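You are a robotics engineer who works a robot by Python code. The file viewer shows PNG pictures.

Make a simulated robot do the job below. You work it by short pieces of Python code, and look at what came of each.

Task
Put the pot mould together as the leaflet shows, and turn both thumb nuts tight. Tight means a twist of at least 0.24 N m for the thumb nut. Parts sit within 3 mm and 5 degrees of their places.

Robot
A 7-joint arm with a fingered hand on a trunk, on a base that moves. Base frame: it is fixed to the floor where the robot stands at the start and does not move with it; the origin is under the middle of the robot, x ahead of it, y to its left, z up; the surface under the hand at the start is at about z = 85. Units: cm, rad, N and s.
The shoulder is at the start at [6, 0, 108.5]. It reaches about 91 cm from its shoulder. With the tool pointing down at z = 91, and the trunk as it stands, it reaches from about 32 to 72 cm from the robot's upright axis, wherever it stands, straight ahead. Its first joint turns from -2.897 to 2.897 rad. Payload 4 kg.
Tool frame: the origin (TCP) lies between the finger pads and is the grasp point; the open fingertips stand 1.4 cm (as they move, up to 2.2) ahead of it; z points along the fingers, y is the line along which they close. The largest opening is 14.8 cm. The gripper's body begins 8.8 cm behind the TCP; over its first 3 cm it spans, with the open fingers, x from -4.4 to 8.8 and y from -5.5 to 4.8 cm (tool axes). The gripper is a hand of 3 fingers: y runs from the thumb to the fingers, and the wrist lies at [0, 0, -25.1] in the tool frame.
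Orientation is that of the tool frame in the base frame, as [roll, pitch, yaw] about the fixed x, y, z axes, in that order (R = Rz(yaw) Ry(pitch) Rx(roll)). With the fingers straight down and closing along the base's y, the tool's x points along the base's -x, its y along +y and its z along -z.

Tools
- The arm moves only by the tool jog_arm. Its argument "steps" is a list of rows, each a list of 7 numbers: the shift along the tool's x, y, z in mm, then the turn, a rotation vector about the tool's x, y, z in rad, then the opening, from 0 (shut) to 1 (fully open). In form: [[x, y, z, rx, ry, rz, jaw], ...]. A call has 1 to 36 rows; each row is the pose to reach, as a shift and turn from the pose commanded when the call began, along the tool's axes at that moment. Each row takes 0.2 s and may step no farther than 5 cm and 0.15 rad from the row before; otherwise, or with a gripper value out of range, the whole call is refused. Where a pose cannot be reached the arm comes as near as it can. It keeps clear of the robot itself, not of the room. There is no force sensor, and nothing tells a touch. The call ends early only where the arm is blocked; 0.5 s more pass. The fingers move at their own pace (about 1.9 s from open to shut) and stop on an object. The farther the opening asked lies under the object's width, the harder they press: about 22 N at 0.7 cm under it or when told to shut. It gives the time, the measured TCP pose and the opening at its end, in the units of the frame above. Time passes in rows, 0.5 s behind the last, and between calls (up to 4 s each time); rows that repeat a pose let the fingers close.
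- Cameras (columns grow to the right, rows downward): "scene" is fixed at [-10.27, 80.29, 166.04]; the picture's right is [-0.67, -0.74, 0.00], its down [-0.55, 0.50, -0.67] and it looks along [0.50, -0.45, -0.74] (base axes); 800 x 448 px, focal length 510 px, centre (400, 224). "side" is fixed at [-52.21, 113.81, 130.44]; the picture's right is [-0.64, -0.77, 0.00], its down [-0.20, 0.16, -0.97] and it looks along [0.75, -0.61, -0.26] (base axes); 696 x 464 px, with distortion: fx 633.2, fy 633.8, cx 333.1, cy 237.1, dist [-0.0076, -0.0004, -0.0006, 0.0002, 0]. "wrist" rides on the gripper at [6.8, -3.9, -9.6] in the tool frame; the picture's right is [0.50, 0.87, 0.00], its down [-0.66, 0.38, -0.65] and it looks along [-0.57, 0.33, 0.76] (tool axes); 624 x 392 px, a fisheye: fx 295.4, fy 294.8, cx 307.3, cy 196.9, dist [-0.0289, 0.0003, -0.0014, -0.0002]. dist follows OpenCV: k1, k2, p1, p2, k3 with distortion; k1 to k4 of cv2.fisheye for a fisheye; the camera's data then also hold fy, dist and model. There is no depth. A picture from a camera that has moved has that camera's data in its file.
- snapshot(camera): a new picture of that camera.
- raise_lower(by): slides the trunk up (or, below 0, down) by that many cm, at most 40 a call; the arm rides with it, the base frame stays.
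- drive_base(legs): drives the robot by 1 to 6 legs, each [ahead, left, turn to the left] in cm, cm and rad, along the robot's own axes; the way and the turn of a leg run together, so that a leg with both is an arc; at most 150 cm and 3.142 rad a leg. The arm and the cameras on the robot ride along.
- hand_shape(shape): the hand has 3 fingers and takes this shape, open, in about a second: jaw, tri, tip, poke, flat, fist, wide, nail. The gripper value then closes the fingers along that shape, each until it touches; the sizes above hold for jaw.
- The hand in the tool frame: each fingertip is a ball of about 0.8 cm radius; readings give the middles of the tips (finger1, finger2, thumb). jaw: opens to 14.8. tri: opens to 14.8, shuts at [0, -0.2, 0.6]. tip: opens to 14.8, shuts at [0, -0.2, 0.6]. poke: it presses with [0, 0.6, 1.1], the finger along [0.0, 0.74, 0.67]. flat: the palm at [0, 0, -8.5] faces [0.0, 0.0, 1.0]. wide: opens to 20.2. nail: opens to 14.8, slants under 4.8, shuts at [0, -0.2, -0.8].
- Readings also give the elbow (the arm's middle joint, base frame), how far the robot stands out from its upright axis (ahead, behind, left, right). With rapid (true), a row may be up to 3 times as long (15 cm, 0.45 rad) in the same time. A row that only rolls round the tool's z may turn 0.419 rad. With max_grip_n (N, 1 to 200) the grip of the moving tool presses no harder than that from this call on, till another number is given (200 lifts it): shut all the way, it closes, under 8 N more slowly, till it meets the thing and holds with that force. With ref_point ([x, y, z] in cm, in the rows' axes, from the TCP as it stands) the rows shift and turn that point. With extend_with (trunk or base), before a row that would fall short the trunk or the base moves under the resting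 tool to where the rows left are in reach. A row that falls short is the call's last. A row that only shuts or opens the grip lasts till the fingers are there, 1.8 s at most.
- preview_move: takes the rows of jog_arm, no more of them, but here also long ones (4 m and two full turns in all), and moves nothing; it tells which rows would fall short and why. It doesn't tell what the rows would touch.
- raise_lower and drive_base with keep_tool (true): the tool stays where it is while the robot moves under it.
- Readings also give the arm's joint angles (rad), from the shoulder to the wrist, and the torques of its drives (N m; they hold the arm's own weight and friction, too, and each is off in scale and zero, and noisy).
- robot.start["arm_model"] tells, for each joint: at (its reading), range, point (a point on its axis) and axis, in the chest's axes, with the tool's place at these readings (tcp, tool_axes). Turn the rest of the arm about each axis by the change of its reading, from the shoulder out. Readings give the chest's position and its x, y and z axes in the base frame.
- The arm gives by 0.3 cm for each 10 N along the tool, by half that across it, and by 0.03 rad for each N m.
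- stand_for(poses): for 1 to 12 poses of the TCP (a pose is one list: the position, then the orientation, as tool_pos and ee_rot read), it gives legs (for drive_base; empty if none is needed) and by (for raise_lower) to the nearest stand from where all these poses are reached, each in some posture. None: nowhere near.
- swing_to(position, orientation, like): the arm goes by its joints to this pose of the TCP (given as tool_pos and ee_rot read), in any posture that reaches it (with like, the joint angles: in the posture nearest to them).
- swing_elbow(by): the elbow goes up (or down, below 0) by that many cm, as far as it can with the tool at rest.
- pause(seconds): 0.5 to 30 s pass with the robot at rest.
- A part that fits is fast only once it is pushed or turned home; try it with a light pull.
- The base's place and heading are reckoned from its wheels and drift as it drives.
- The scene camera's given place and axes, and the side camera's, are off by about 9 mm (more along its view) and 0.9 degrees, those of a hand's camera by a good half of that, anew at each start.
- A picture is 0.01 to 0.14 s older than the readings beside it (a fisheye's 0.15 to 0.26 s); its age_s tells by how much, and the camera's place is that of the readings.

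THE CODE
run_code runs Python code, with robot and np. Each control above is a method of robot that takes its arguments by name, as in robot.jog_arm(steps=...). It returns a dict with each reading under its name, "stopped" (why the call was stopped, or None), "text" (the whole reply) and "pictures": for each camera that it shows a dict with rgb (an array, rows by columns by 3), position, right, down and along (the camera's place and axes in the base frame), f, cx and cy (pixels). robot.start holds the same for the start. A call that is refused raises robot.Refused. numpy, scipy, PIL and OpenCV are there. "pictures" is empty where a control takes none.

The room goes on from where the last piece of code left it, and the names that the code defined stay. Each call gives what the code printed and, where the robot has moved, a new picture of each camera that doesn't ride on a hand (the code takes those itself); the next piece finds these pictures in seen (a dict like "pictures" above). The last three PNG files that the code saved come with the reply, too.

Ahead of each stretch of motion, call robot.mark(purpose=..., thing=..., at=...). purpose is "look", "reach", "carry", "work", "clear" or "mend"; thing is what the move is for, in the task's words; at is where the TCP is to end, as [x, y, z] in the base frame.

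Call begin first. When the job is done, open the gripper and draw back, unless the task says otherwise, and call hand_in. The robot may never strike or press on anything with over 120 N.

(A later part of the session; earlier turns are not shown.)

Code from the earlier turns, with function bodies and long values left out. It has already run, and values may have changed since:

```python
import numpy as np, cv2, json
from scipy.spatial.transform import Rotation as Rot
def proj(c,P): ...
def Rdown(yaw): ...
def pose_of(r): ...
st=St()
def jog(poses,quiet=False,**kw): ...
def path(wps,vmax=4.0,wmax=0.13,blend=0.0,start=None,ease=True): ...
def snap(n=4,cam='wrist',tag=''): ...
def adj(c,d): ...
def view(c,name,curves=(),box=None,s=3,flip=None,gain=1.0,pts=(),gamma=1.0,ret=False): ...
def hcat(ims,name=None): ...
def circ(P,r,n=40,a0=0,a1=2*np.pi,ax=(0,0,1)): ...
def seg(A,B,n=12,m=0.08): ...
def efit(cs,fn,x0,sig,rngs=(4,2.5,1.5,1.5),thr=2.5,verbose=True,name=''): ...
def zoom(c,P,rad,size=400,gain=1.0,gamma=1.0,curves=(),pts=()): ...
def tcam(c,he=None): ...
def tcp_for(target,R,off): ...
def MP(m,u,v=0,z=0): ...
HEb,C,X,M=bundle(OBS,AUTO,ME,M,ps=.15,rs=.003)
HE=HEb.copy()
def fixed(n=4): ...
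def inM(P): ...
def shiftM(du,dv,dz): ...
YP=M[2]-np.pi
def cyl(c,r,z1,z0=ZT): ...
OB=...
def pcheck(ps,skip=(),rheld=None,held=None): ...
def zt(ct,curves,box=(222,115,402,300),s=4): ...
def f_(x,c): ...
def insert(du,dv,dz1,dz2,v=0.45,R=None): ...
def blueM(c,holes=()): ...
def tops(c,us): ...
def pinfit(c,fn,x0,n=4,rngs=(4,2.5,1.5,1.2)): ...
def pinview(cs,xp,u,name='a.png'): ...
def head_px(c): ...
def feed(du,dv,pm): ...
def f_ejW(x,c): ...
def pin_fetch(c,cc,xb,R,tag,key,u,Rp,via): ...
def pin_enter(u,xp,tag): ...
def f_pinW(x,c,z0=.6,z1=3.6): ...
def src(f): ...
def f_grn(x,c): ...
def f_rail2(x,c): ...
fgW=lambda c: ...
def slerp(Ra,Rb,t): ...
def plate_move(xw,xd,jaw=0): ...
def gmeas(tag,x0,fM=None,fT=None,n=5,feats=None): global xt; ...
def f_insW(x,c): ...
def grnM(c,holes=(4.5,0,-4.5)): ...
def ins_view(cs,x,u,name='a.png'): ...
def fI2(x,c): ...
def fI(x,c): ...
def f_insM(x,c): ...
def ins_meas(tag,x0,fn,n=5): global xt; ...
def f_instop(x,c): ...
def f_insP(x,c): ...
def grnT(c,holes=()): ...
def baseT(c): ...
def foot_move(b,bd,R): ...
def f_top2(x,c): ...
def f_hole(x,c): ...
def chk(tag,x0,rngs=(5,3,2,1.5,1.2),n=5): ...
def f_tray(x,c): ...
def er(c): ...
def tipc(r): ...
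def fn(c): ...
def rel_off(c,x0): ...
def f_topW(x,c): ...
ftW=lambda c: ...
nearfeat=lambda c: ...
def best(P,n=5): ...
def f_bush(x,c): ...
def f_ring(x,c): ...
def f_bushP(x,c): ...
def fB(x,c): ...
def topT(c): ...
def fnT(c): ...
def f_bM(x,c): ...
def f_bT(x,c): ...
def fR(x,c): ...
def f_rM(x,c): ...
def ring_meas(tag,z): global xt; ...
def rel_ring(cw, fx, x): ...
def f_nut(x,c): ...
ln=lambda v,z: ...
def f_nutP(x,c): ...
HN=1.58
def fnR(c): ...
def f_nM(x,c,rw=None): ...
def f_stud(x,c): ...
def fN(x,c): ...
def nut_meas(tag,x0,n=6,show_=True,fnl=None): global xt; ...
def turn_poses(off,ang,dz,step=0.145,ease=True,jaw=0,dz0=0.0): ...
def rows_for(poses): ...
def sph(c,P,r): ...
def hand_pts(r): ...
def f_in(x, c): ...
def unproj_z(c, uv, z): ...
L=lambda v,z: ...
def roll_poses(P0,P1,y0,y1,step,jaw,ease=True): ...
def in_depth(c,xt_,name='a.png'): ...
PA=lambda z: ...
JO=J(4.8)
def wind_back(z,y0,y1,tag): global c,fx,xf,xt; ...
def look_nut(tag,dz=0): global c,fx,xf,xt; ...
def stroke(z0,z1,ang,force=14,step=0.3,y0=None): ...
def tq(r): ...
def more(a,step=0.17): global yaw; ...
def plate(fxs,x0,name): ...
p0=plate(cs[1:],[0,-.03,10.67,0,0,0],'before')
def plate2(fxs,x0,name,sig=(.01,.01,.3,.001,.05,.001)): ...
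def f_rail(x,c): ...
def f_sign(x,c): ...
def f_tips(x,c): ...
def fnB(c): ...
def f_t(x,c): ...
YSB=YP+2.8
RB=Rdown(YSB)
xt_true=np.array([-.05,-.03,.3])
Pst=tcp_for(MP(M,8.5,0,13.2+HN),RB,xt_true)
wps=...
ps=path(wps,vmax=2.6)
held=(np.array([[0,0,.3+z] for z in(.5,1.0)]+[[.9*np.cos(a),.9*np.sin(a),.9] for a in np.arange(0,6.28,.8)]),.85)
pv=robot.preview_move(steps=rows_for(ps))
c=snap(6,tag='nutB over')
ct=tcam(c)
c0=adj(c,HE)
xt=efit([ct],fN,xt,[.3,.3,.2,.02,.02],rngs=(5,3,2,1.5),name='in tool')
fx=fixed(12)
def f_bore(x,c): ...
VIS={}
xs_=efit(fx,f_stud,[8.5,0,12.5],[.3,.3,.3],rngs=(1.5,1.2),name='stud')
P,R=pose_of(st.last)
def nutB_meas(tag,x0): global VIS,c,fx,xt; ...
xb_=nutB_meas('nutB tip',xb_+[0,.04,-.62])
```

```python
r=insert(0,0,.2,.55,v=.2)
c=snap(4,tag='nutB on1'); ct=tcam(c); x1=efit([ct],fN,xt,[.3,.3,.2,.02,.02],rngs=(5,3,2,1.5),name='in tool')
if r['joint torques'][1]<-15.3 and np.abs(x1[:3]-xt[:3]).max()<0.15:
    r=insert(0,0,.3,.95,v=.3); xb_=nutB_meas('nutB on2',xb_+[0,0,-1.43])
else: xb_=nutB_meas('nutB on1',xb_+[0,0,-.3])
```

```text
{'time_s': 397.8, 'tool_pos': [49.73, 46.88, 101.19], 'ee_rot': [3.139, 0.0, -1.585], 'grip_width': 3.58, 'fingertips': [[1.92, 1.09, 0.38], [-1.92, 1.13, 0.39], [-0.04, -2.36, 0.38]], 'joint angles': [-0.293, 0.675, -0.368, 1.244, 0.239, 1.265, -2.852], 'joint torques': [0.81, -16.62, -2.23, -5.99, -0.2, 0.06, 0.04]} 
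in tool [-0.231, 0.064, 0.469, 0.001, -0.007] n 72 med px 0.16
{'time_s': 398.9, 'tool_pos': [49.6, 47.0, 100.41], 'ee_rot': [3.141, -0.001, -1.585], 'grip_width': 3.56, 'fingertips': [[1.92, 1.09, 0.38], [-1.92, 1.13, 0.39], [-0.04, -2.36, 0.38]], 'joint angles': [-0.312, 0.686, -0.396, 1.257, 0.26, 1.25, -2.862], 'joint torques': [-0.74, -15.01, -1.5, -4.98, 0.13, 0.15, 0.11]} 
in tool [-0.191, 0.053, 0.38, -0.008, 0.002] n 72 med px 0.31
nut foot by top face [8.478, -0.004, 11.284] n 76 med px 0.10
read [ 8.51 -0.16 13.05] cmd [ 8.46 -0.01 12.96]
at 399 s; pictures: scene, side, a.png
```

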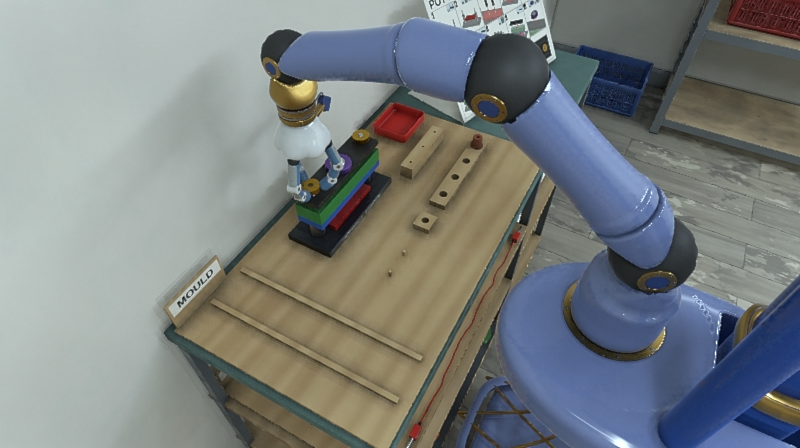

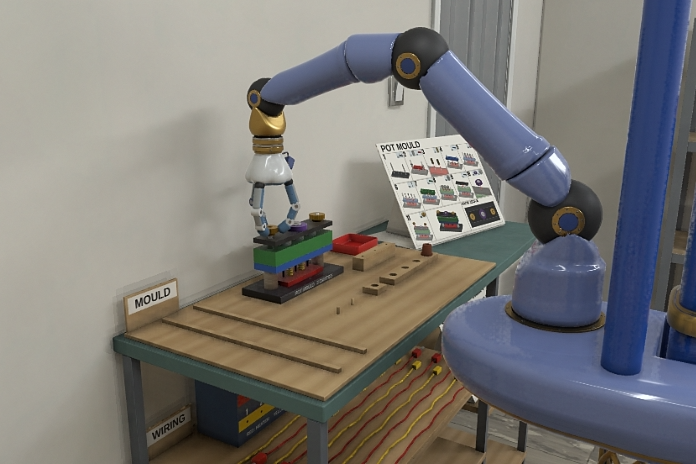

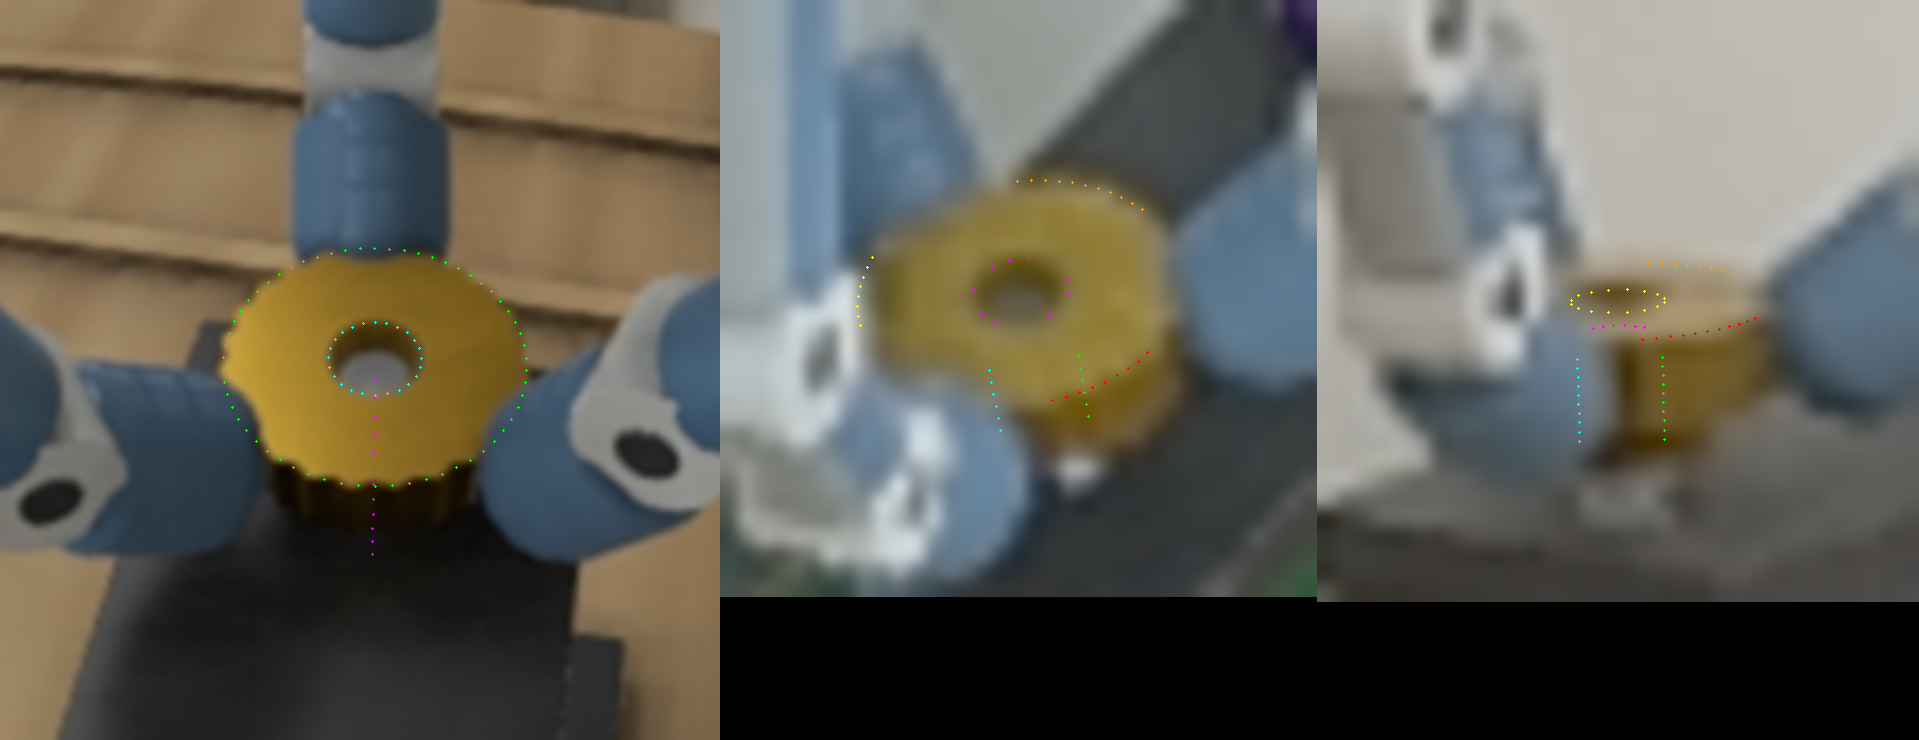

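```python
PA=lambda z: MP(M,8.48,0.0,z); YS=YSB
robot.mark(purpose='work',thing='thumb nut',at=[float(v) for v in PA(12.42)])
ps=[(PA(12.89),st.R,0.0)]+roll_poses(PA(12.89),PA(12.76),YS,YS-6.0,0.3,0.0)
assert pcheck(ps,skip=('topM','pilL'),rheld=2.4)>0.9
pv=robot.preview_move(steps=rows_for(ps)); assert 'every row' in pv['text'],pv['text']
i0=in_depth(c,xt)
r=jog(ps)
xf=np.array([8.5,0,11.28,0,0]); look_nut('nutB t1',-.14)
hcat([i0,in_depth(c,xt)],'a.png'); print(r['elbow'])
```

```text
clearance [(1.45, 'wall'), (1.71, 'iL'), (1.83, 'ringM'), (2.49, 'bushM'), (2.91, 'grnM')]
{'time_s': 403.6, 'tool_pos': [49.58, 47.03, 100.28], 'ee_rot': [-3.14, 0.0, -1.304], 'grip_width': 3.55, 'fingertips': [[1.83, 1.18, 0.4], [-1.92, 1.13, 0.39], [0.04, -2.25, 0.45]], 'joint angles': [-0.721, 1.124, -1.454, 1.264, 1.112, 1.599, 2.7], 'joint torques': [-0.44, -14.3, -6.14, -1.9, 0.15, -0.04, 0.06]} 
in tool [-0.194, 0.011, 0.306, -0.003, 0.002] n 73 med px 0.18
nut foot (fixed) [8.476, -0.036, 11.152, 0.0, -0.0] n 71 med px 0.38
tcp [ 8.55 -0.17 12.92] nut top [ 8.74 -0.17 12.62]
[17.13, 49.13, 122.4]
at 404 s; pictures: scene, side, b.png, a.png
```

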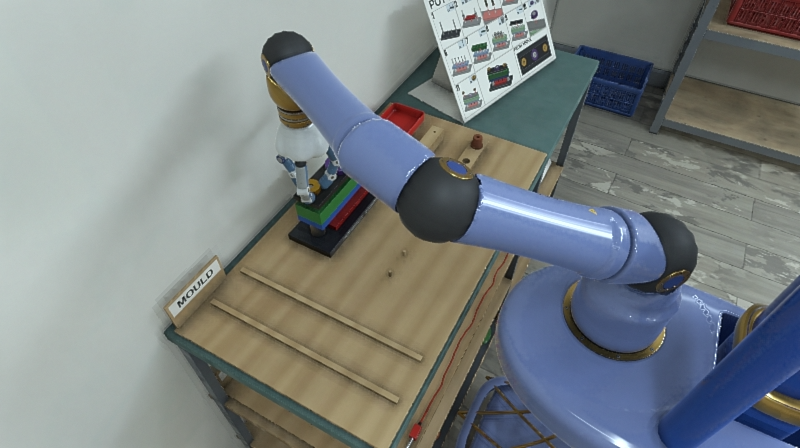

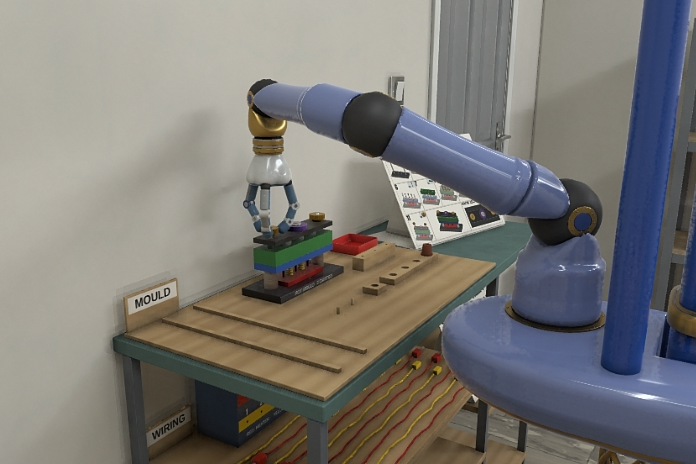

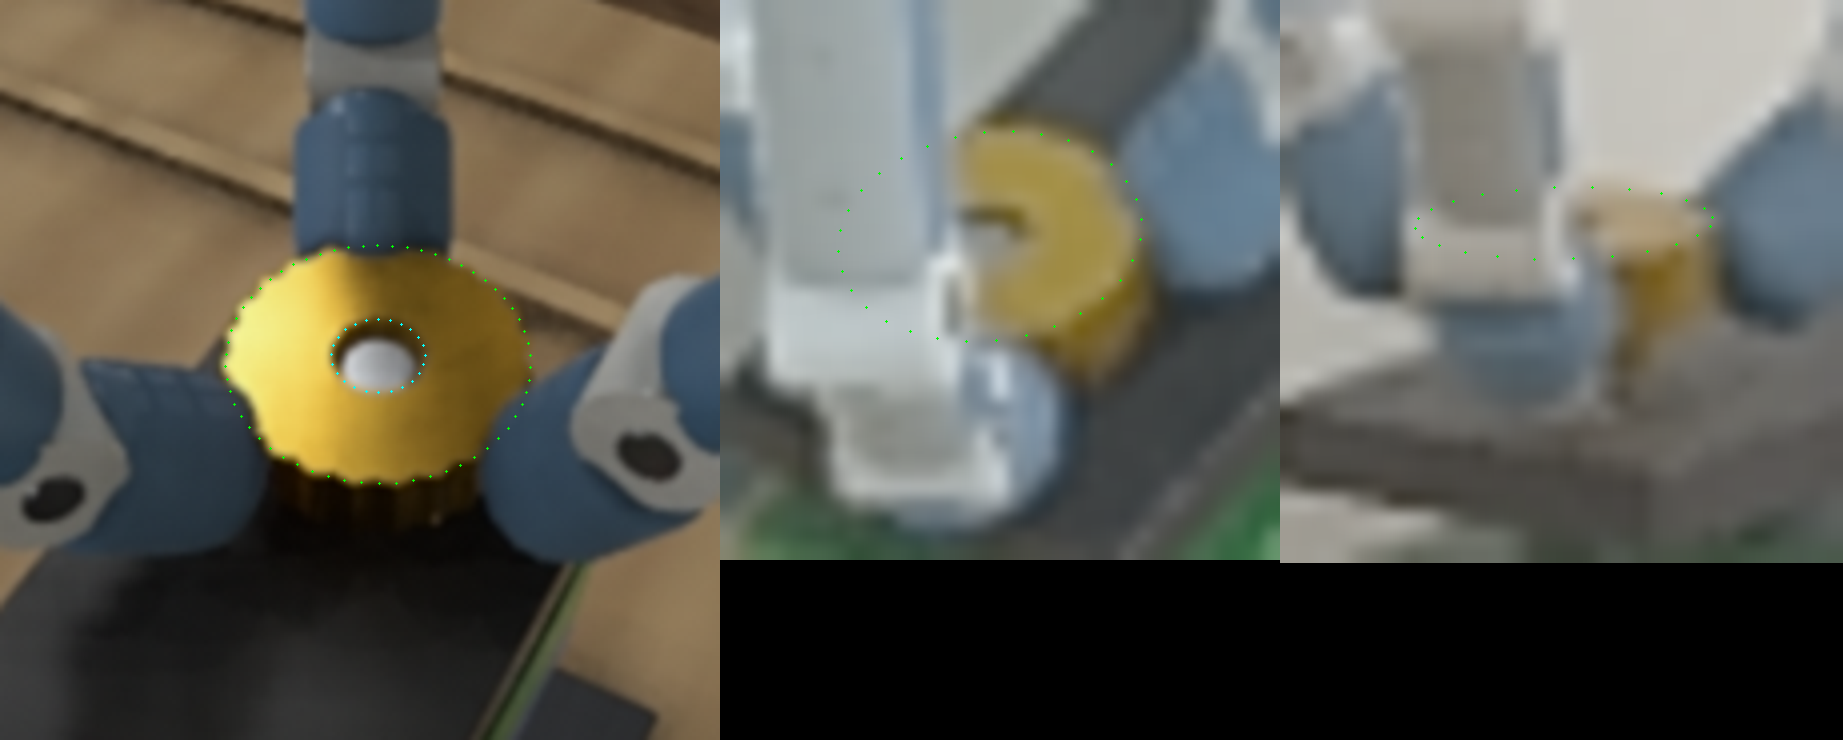

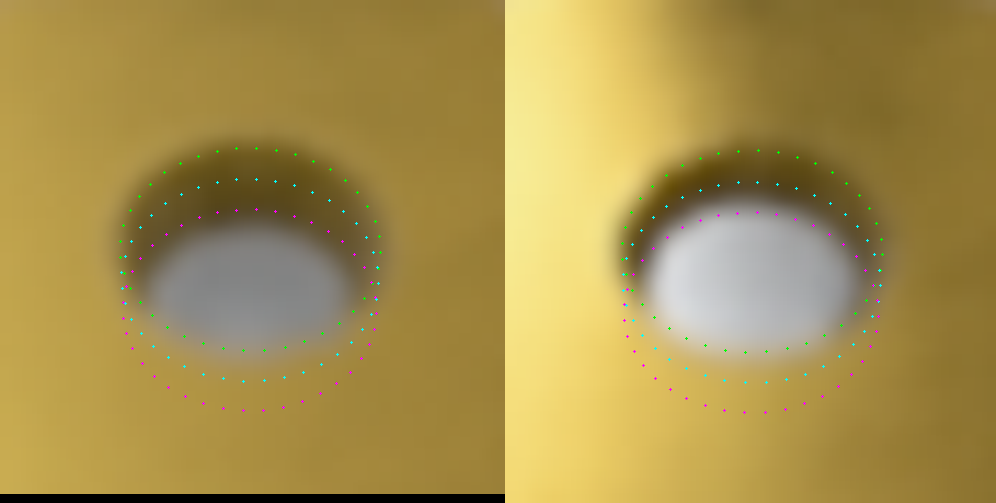

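```python
def wind(z,y0,y1):
    ps=[(st.p,st.R,JO)]+roll_poses(st.p,PA(z),y0,y1,0.4,JO)
    assert pcheck(ps,skip=('nutB','topM','pilL'))>0.9
    pv=robot.preview_move(steps=rows_for(ps)); assert 'every row' in pv['text'],pv['text']
    return jog(ps)
for z0,z1 in((12.72,12.58),(12.59,12.47),(12.49,12.42)):
    r=wind(z0,YS-6.0,YS); assert not r['stopped']
    r=stroke(z0,z1,6.0); assert not r['stopped'] and tq(r)<0.17
look_nut('nutB t4',-.42); p4=plate2(fx,p0,'plate')
```

```text
clearance [(1.44, 'ringM'), (1.45, 'wall'), (1.67, 'iL'), (2.02, 'bushM'), (2.87, 'grnM')]
{'time_s': 408.4, 'tool_pos': [49.55, 46.86, 99.9], 'ee_rot': [3.141, -0.004, -1.583], 'grip_width': 4.76, 'fingertips': [[2.73, 1.71, 0.6], [-2.71, 1.62, 0.58], [0.02, -3.18, 0.64]], 'joint angles': [-0.314, 0.691, -0.4, 1.265, 0.262, 1.237, -2.868], 'joint torques': [-0.35, -16.23, -2.12, -5.88, -0.05, 0.1, 0.08]} 
clearance [(1.45, 'wall'), (1.82, 'iL'), (2.66, 'ringM'), (2.73, 'grnM'), (3.45, 'bushM')]
{'time_s': 414.6, 'tool_pos': [49.68, 46.94, 99.73], 'ee_rot': [-3.141, 0.0, -1.302], 'grip_width': 3.2, 'fingertips': [[1.89, 0.95, 0.53], [-1.88, 0.97, 0.53], [-0.01, -2.28, 0.47]], 'joint angles': [-0.723, 1.121, -1.436, 1.276, 1.103, 1.581, 2.698], 'joint torques': [-0.22, -15.84, -6.72, -3.13, 0.13, -0.03, 0.09]} 
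clearance [(1.31, 'ringM'), (1.45, 'wall'), (1.53, 'iL'), (1.91, 'bushM'), (2.73, 'grnM')]
{'time_s': 419.3, 'tool_pos': [49.73, 46.95, 99.77], 'ee_rot': [3.14, -0.006, -1.582], 'grip_width': 4.96, 'fingertips': [[2.66, 1.57, 0.5], [-2.68, 1.55, 0.48], [0.02, -3.2, 0.57]], 'joint angles': [-0.314, 0.691, -0.398, 1.265, 0.258, 1.237, -2.868], 'joint torques': [-0.22, -16.48, -2.39, -5.87, 0.08, -0.08, 0.09]} 
clearance [(1.45, 'wall'), (1.72, 'iL'), (2.6, 'ringM'), (2.62, 'grnM'), (3.41, 'bushM')]
{'time_s': 425.9, 'tool_pos': [49.88, 46.96, 99.63], 'ee_rot': [3.141, 0.003, -1.305], 'grip_width': 3.38, 'fingertips': [[1.82, 1.13, 0.59], [-2.04, 1.21, 0.42], [-0.02, -2.36, 0.54]], 'joint angles': [-0.721, 1.127, -1.447, 1.271, 1.114, 1.592, 2.697], 'joint torques': [-1.31, -15.86, -6.39, -3.44, 0.64, 0.59, 0.09]} 
clearance [(1.24, 'ringM'), (1.42, 'iL'), (1.45, 'wall'), (1.84, 'bushM'), (2.62, 'grnM')]
{'time_s': 430.6, 'tool_pos': [49.68, 47.02, 99.73], 'ee_rot': [-3.139, -0.005, -1.582], 'grip_width': 4.72, 'fingertips': [[2.76, 1.59, 0.58], [-2.7, 1.59, 0.59], [0.03, -3.18, 0.6]], 'joint angles': [-0.314, 0.689, -0.394, 1.274, 0.258, 1.227, -2.866], 'joint torques': [0.35, -15.89, -1.98, -6.62, 0.06, 0.19, 0.14]} 
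clearance [(1.45, 'wall'), (1.65, 'iL'), (2.57, 'grnM'), (2.58, 'ringM'), (3.39, 'bushM')]
{'time_s': 437.4, 'tool_pos': [49.61, 46.85, 99.67], 'ee_rot': [3.141, 0.001, -1.3], 'grip_width': 3.42, 'fingertips': [[1.98, 1.05, 0.38], [-2.0, 1.02, 0.45], [0.0, -2.3, 0.5]], 'joint angles': [-0.728, 1.133, -1.457, 1.278, 1.122, 1.595, 2.69], 'joint torques': [-1.12, -16.4, -7.15, -2.65, 0.28, 0.57, 0.05]} 
in tool [-0.177, -0.022, 0.195, 0.005, 0.005] n 82 med px 0.36
nut foot (fixed) [8.581, -0.129, 10.826, -0.0, -0.001] n 72 med px 0.31
tcp [ 8.37 -0.2  12.31] nut top [ 8.54 -0.17 12.12]
plate [0.028, 0.017, 10.618, -0.003, -0.003, 0.002] n 167 med px 0.44
  top z at u=-8.5,-5.9,0,8.5 [10.589, 10.598, 10.618, 10.648]
at 437 s; pictures: scene, side, b.png, a.png
```

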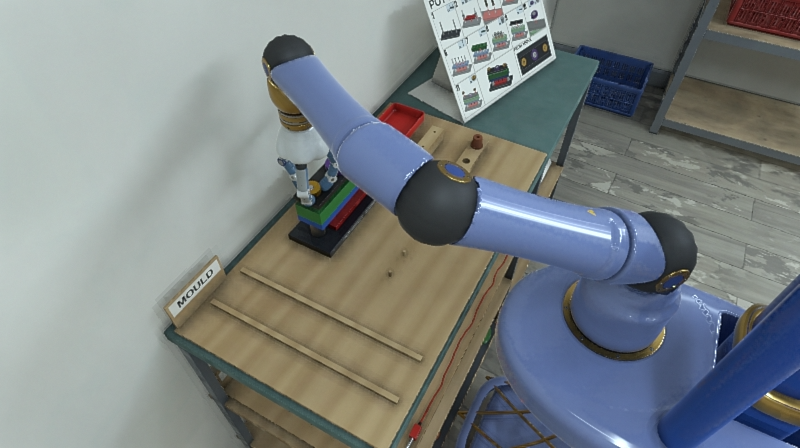

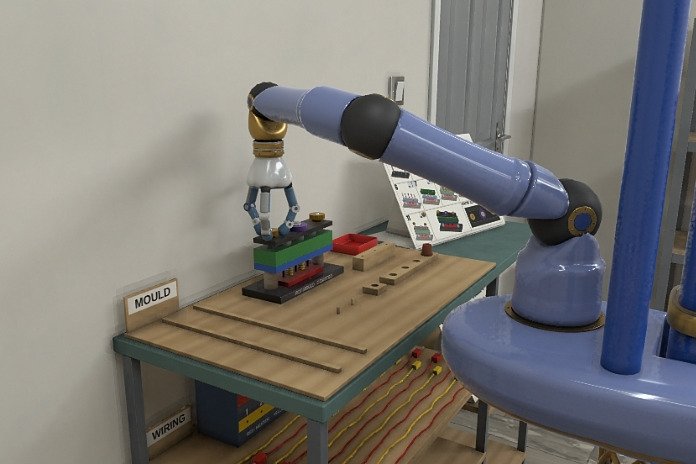

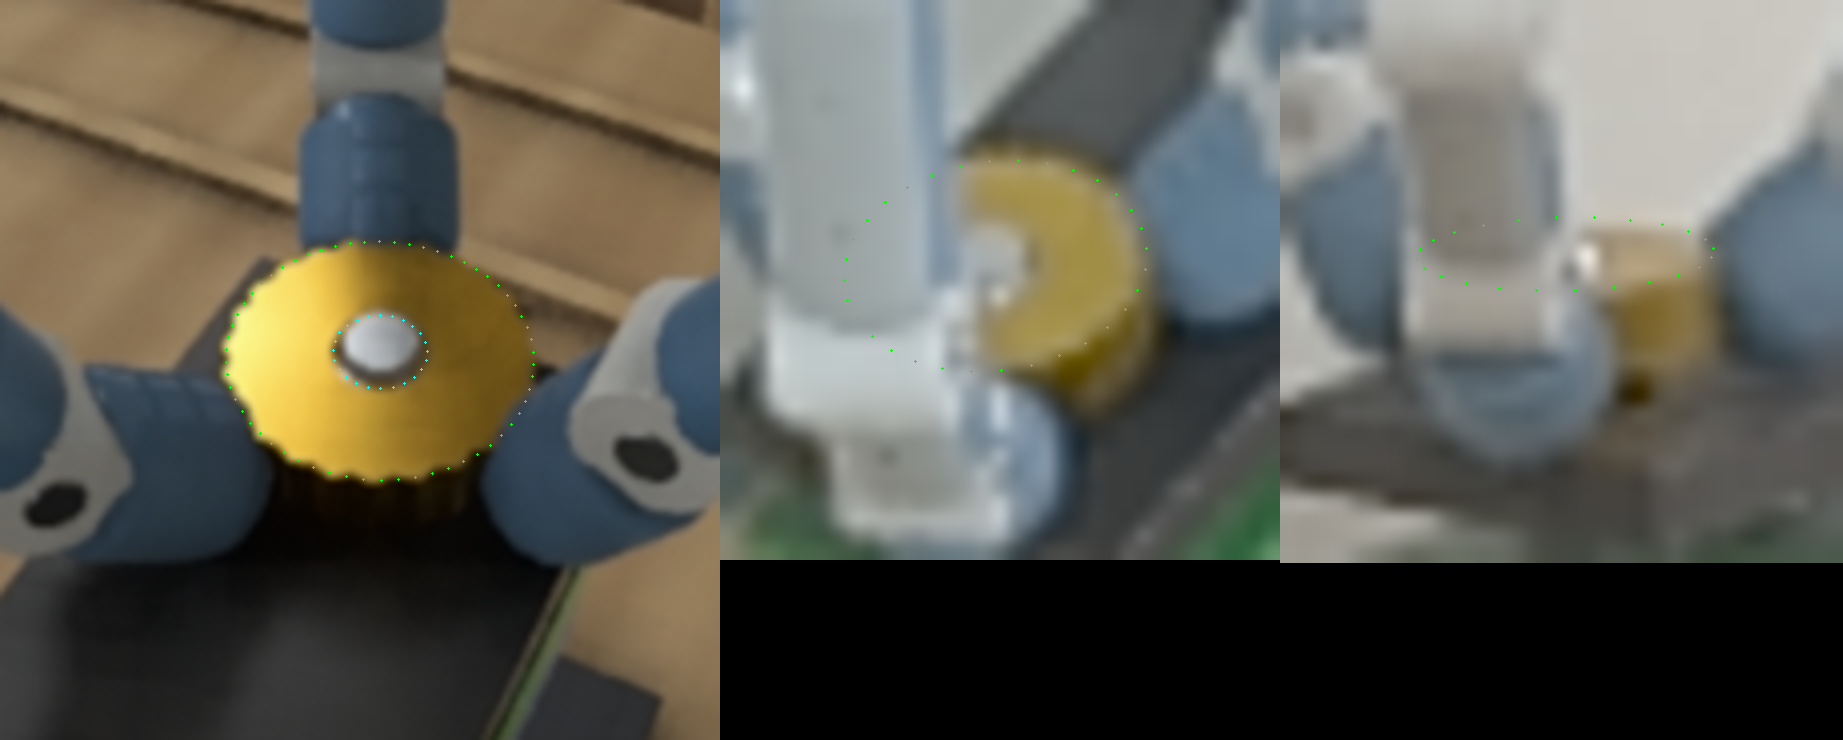

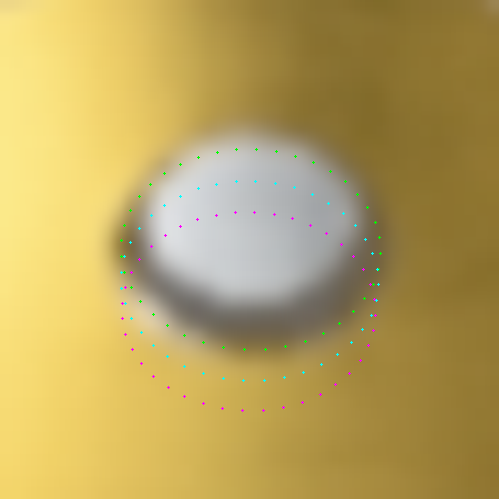

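```python
Y5=YS-1.0
r=wind(12.42,YS-6.0,Y5)
r=stroke(12.42,12.42,0.7,force=22,step=0.2,y0=Y5); yaw=Y5-0.7
def more(a,step=0.17):
    global yaw
    r=jog(roll_poses(st.p,st.p,yaw,yaw-a,step,0.0,ease=False),quiet=True); yaw-=a
    print('turned %.2f'%(Y5-yaw),'j7 torque',tq(r),'j2',r['joint torques'][1],'tips',r['fingertips'],'yaw err %.3f'%Rot.from_matrix(st.R.T@pose_of(r)[1]).as_rotvec()[2]); return r
while tq(r)<0.25 and Y5-yaw<2.9: r=more(0.4,0.2)
look_nut('nutB t5'); p4=plate2(fx,p0,'plate')
```

```text
clearance [(1.2, 'ringM'), (1.37, 'iL'), (1.45, 'wall'), (1.81, 'bushM'), (2.57, 'grnM')]
{'time_s': 441.6, 'tool_pos': [49.67, 47.1, 99.82], 'ee_rot': [3.139, -0.003, -2.582], 'grip_width': 4.92, 'fingertips': [[2.87, 1.53, 0.55], [-2.86, 1.59, 0.54], [0.01, -3.24, 0.64]], 'joint angles': [-0.436, 0.742, -0.621, 1.265, 0.424, 1.269, -1.965], 'joint torques': [-0.01, -16.29, -3.05, -5.88, -0.03, -0.04, 0.09]} 
clearance [(1.37, 'iL'), (2.0, 'ringM'), (2.57, 'grnM'), (2.78, 'bushM'), (2.97, 'cL')]
{'time_s': 444.0, 'tool_pos': [49.65, 47.1, 99.7], 'ee_rot': [3.141, -0.003, 3.001], 'grip_width': 3.63, 'fingertips': [[1.84, 1.11, 0.47], [-1.86, 1.12, 0.43], [-0.07, -2.24, 0.4]], 'joint angles': [-0.51, 0.782, -0.766, 1.267, 0.532, 1.297, -1.328], 'joint torques': [0.11, -16.58, -4.57, -4.77, -0.24, 0.67, 0.09]} 
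turned 1.10 j7 torque 0.06 j2 -16.25 tips [[1.84, 1.11, 0.47], [-1.86, 1.12, 0.43], [-0.07, -2.24, 0.4]] yaw err 0.003
turned 1.50 j7 torque 0.08 j2 -16.32 tips [[1.9, 1.09, 0.35], [-1.8, 1.12, 0.36], [-0.07, -2.24, 0.4]] yaw err 0.000
turned 1.90 j7 torque 0.09 j2 -15.97 tips [[1.84, 1.1, 0.41], [-1.97, 1.06, 0.41], [-0.07, -2.24, 0.4]] yaw err -0.003
turned 2.30 j7 torque 0.12 j2 -16.09 tips [[1.87, 1.07, 0.41], [-1.72, 1.18, 0.34], [-0.07, -2.24, 0.4]] yaw err -0.006
turned 2.70 j7 torque 0.18 j2 -17.74 tips [[2.03, 0.96, 0.39], [-1.72, 1.18, 0.34], [-0.07, -2.24, 0.4]] yaw err -0.005
turned 3.10 j7 torque 0.29 j2 -17.41 tips [[1.89, 0.92, 0.4], [-1.67, 1.52, 0.4], [-0.07, -2.24, 0.4]] yaw err -0.002
in tool [-0.134, 0.067, 0.296, 0.001, -0.004] n 72 med px 0.44
nut foot (fixed) [8.383, -0.143, 10.649, 0.001, 0.0] n 75 med px 0.31
tcp [ 8.41  0.09 12.36] nut top [ 8.31 -0.03 12.07]
plate [0.028, 0.007, 10.572, -0.003, -0.003, 0.002] n 185 med px 0.47
  top z at u=-8.5,-5.9,0,8.5 [10.55, 10.557, 10.572, 10.593]
at 448 s; pictures: scene, side, b.png, a.png
```

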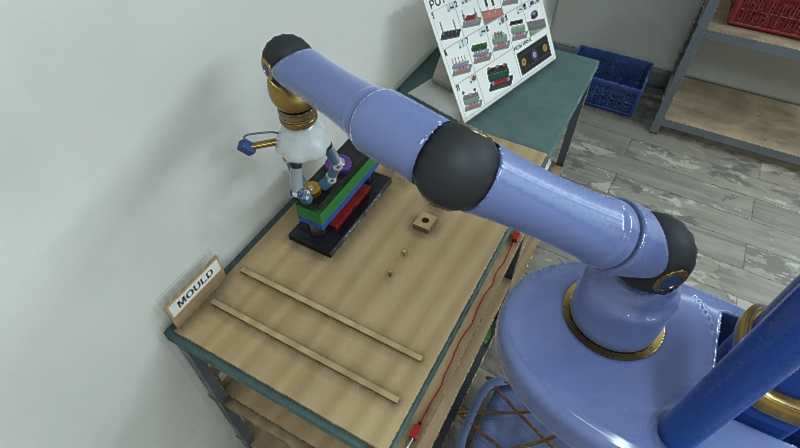

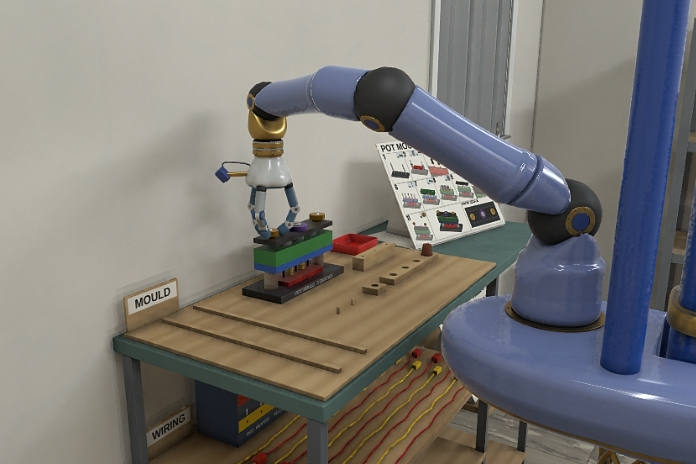

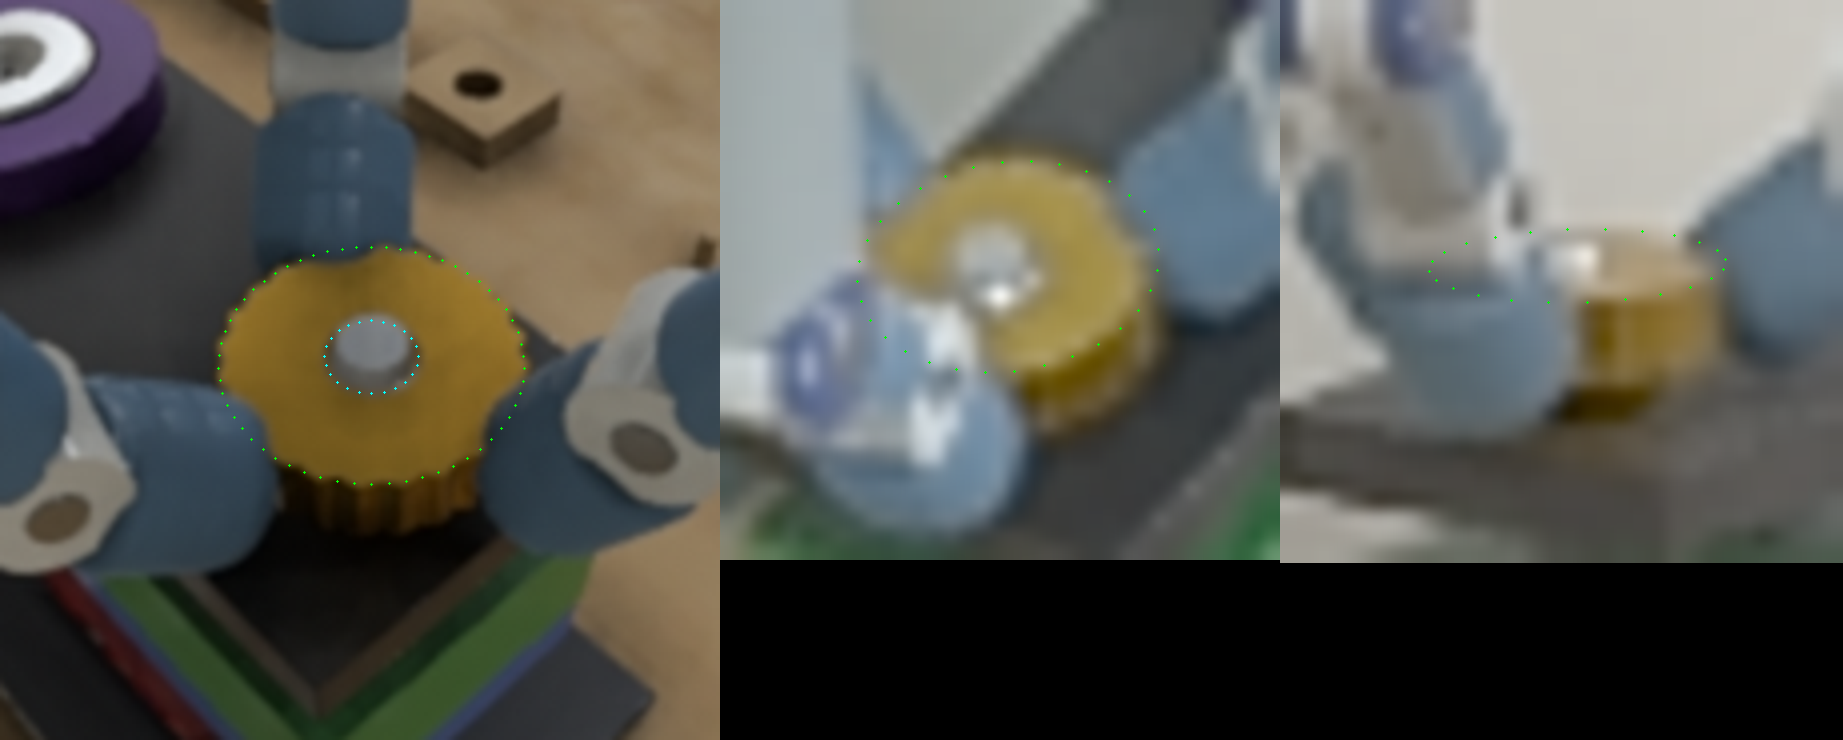

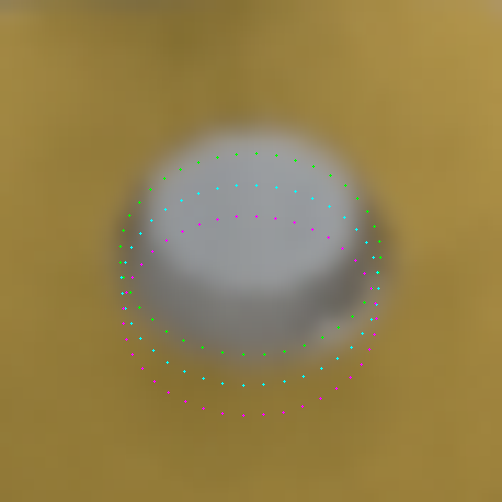

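```python
st_p0=st.p.copy()
def more(a,step=0.17,dz=0.0):
    global yaw
    r=jog(roll_poses(st.p,st.p-[0,0,dz],yaw,yaw-a,step,0.0,ease=False),quiet=True); yaw-=a
    print('turned %.2f'%(Y5-yaw),'j7 torque',tq(r),'j2',r['joint torques'][1],'tips',r['fingertips'],'yaw err %.3f'%Rot.from_matrix(st.R.T@pose_of(r)[1]).as_rotvec()[2]); return r
for k in range(3):
    r=more(0.24,0.12,dz=0.05 if k<2 else 0)
    if tq(r)>=0.47 or np.linalg.norm(np.array(r['fingertips'])[:,:2],axis=1).min()<1.9: break
look_nut('nutB t6')
```

```text
turned 3.34 j7 torque 0.4 j2 -15.69 tips [[1.96, 1.06, 0.41], [-1.91, 0.87, 0.32], [-0.07, -2.24, 0.4]] yaw err -0.003
turned 3.58 j7 torque 0.38 j2 -15.81 tips [[1.96, 1.06, 0.41], [-1.84, 1.03, 0.4], [-0.07, -2.24, 0.4]] yaw err -0.013
turned 3.82 j7 torque 0.43 j2 -15.88 tips [[1.97, 0.9, 0.4], [-1.66, 1.19, 0.37], [-0.07, -2.24, 0.4]] yaw err -0.012
in tool [-0.1, 0.063, 0.295, -0.002, 0.003] n 65 med px 0.31
nut foot (fixed) [8.423, -0.036, 10.581, 0.004, -0.003] n 76 med px 0.23
tcp [ 8.59 -0.13 12.33] nut top [ 8.57 -0.25 12.04]
at 452 s; pictures: scene, side, b.png, a.png
```

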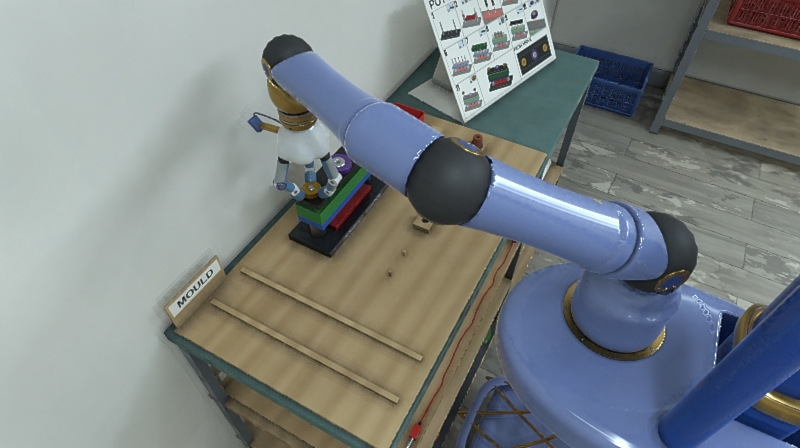

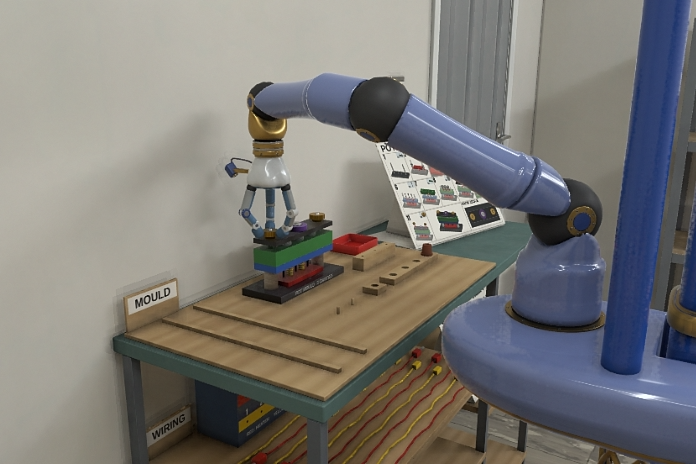

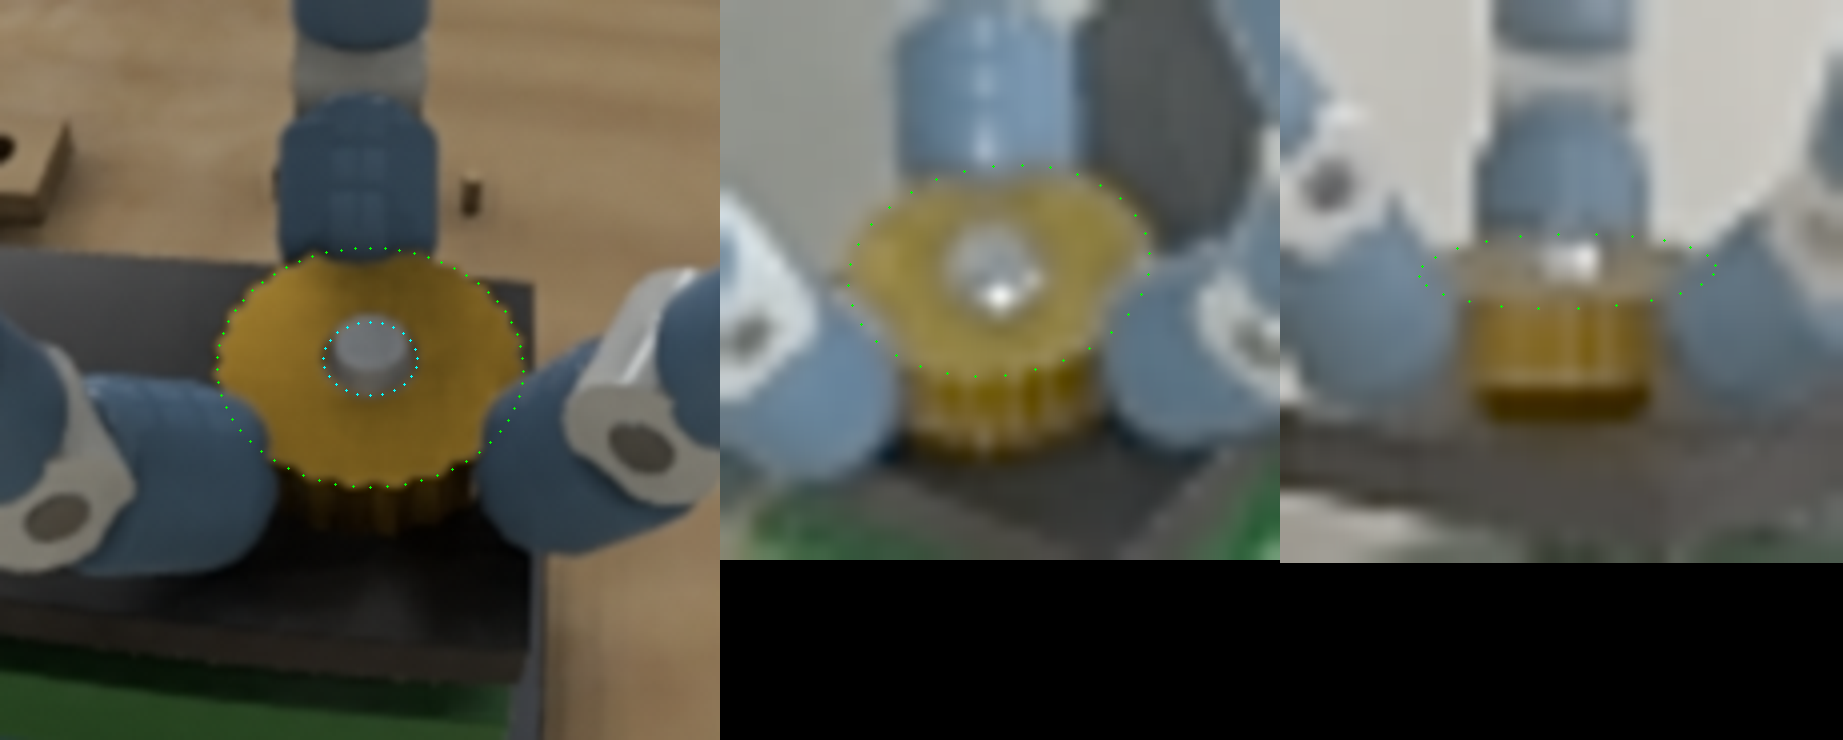

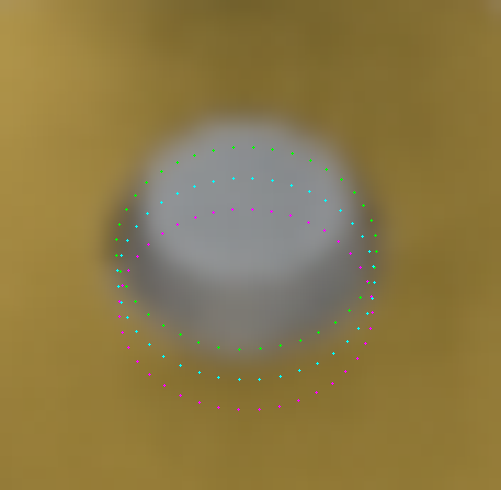

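```python
print(yaw-YP)
p_up=st.p+[0,0,2.7]
robot.mark(purpose='clear',thing='thumb nut',at=[float(v) for v in p_up])
jog([(st.p,st.R,JO),(st.p+[0,0,1.0],st.R,JO),(p_up,st.R,JO)],quiet=True)
OB['nutB']=cyl(MP(M,8.5,0,0)[:2],1.72,M[3]+12.3,M[3]+10.6)
SP=[-8.5,-0.03]; PA=lambda z: MP(M,SP[0],SP[1]+.03,z); YA=YP+1.0
way=[inM(p_up),[7.3,-.5,15.6],[4.8,-1.0,15.9],[1.8,-1.2,16],[-1.2,-1.2,16],[-4.2,-1.0,15.9],[-6.7,-.5,15.7],[-8.1,-.1,15.3],[-8.5,0,14.6],[-8.5,0,13.8],[-8.5,0,13.1],[-8.5,0,12.65],[-8.5,0,12.47]]
fr=np.array([0,.05,.17,.3,.43,.56,.69,.81,.91,.97,1,1,1])
ps=[(MP(M,*w),Rdown(yaw+(YA-yaw)*f),JO) for w,f in zip(way[1:],fr[1:])]
pcheck(ps,skip=('topM',))
pv=robot.preview_move(steps=rows_for(ps)); print(pv['text'])
```

```text
-2.0200000000000005
clearance [(0.63, 'nutA'), (1.42, 'iR'), (1.68, 'wall'), (1.73, 'nutB'), (1.75, 'pilL')]
every row is in reach
fingertips at the last pose, as now bent (base frame): [[52.9, 33.1, 99.2], [58.1, 31.8, 99.2], [54.3, 27.8, 99.2]]
at 454 s; pictures: scene, side
```

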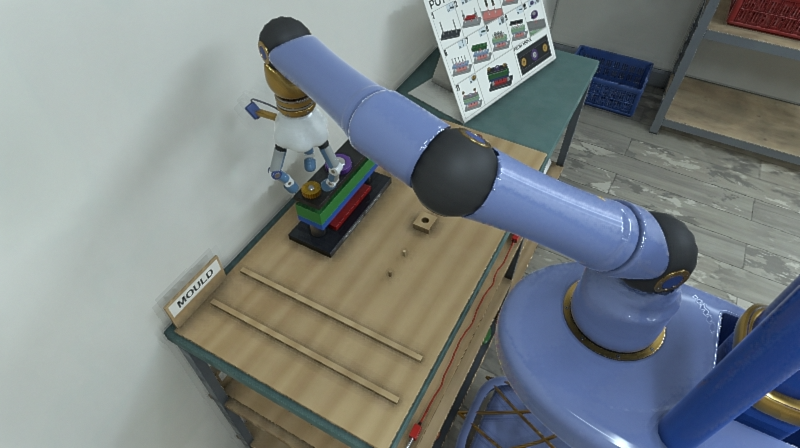

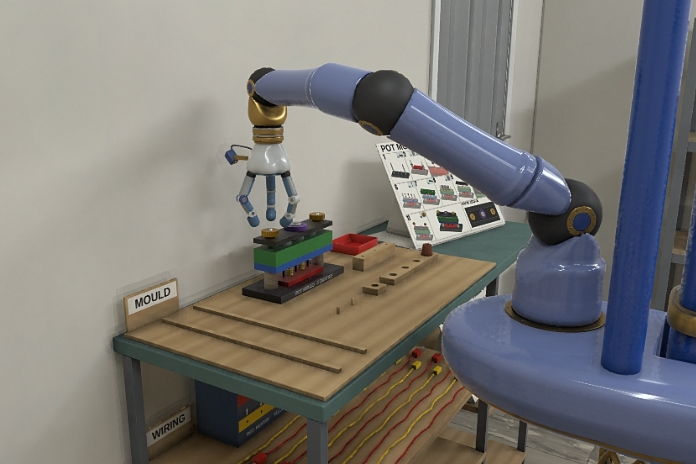

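```python
robot.mark(purpose='reach',thing='thumb nut',at=[float(v) for v in PA(12.47)])
r=jog(ps); yaw=YA
xf=np.array([-8.5,0,10.62,0,0]); xt=np.array([-.1,0,.25,0,0]); look_nut('nutA again'); p5=plate2(fx,p0,'plate')
```

```text
Traceback (most recent call last):
  File "code218", line 2, in <module>
    r=jog(ps); yaw=YA
  File "code5", line 18, in jog
    r=robot.jog_arm(steps=rows_for(poses),**kw)
Refused: row 1 steps farther than a row can; nothing moved
at 454 s; pictures: scene, side
```

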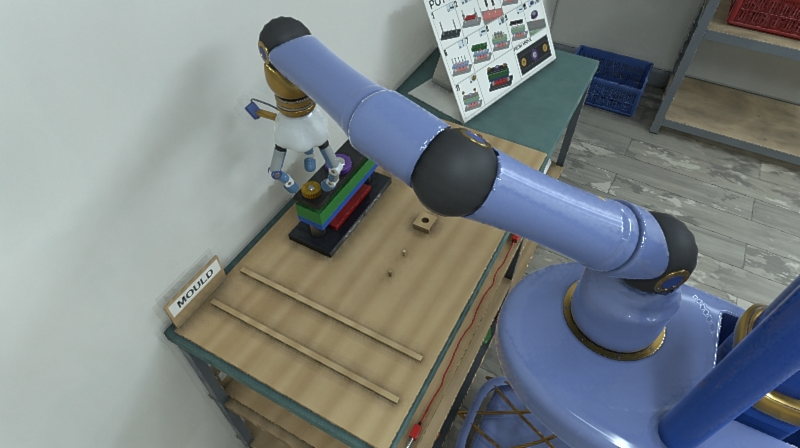

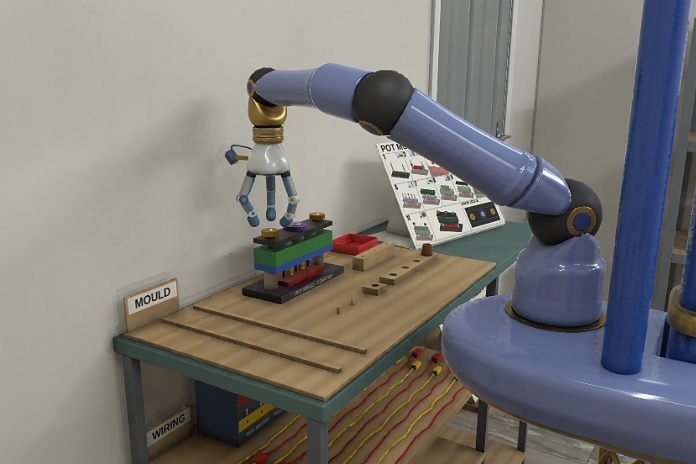

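```python
YA=YP+0.55; n=19
W=np.array([np.array(w,float) for w in way]); from scipy.interpolate import PchipInterpolator
f=PchipInterpolator(np.linspace(0,1,len(W)),W)
w=np.ones(n); w[0]=.6; w[-1]=.3; w[-2]=.7; frs=np.cumsum(w)/w.sum(); print((YA-yaw)*w.max()/w.sum())
ps=[(MP(M,*f((i+1)/n)),Rdown(yaw+(YA-yaw)*frs[i]),JO) for i in range(n)]
assert pcheck(ps,skip=('topM',))>0.5
pv=robot.preview_move(steps=rows_for(ps)); assert 'every row' in pv['text']
robot.mark(purpose='reach',thing='thumb nut',at=[float(v) for v in PA(12.47)])
r=jog(ps); yaw=YA
xf=np.array([-8.5,0,10.62,0,0]); xt=np.array([-.1,0,.25,0,0]); look_nut('nutA again'); p5=plate2(fx,p0,'plate')
```

```text
0.14602272727272728
clearance [(0.63, 'nutA'), (1.16, 'ringM'), (1.42, 'iR'), (1.59, 'wall'), (1.75, 'pilR')]
{'time_s': 458.0, 'tool_pos': [55.16, 30.85, 99.78], 'ee_rot': [-3.138, -0.001, 2.447], 'grip_width': 4.71, 'fingertips': [[2.7, 1.57, 0.65], [-2.68, 1.6, 0.59], [0.04, -3.17, 0.6]], 'joint angles': [-0.213, 0.833, -0.829, 1.21, 0.592, 1.342, -1.103], 'joint torques': [-0.13, -16.4, -4.32, -5.16, 0.02, -0.01, 0.05]} 
in tool [-0.095, 0.126, 0.329, 0.001, 0.0] n 84 med px 0.42
nut foot (fixed) [-8.498, -0.071, 10.704, 0.006, -0.005] n 81 med px 0.26
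tcp [-8.57 -0.09 12.42] nut top [-8.58  0.06 12.09]
plate [0.025, 0.007, 10.569, -0.002, -0.001, 0.002] n 221 med px 0.44
  top z at u=-8.5,-5.9,0,8.5 [10.562, 10.564, 10.569, 10.576]
at 458 s; pictures: scene, side, b.png, a.png
```

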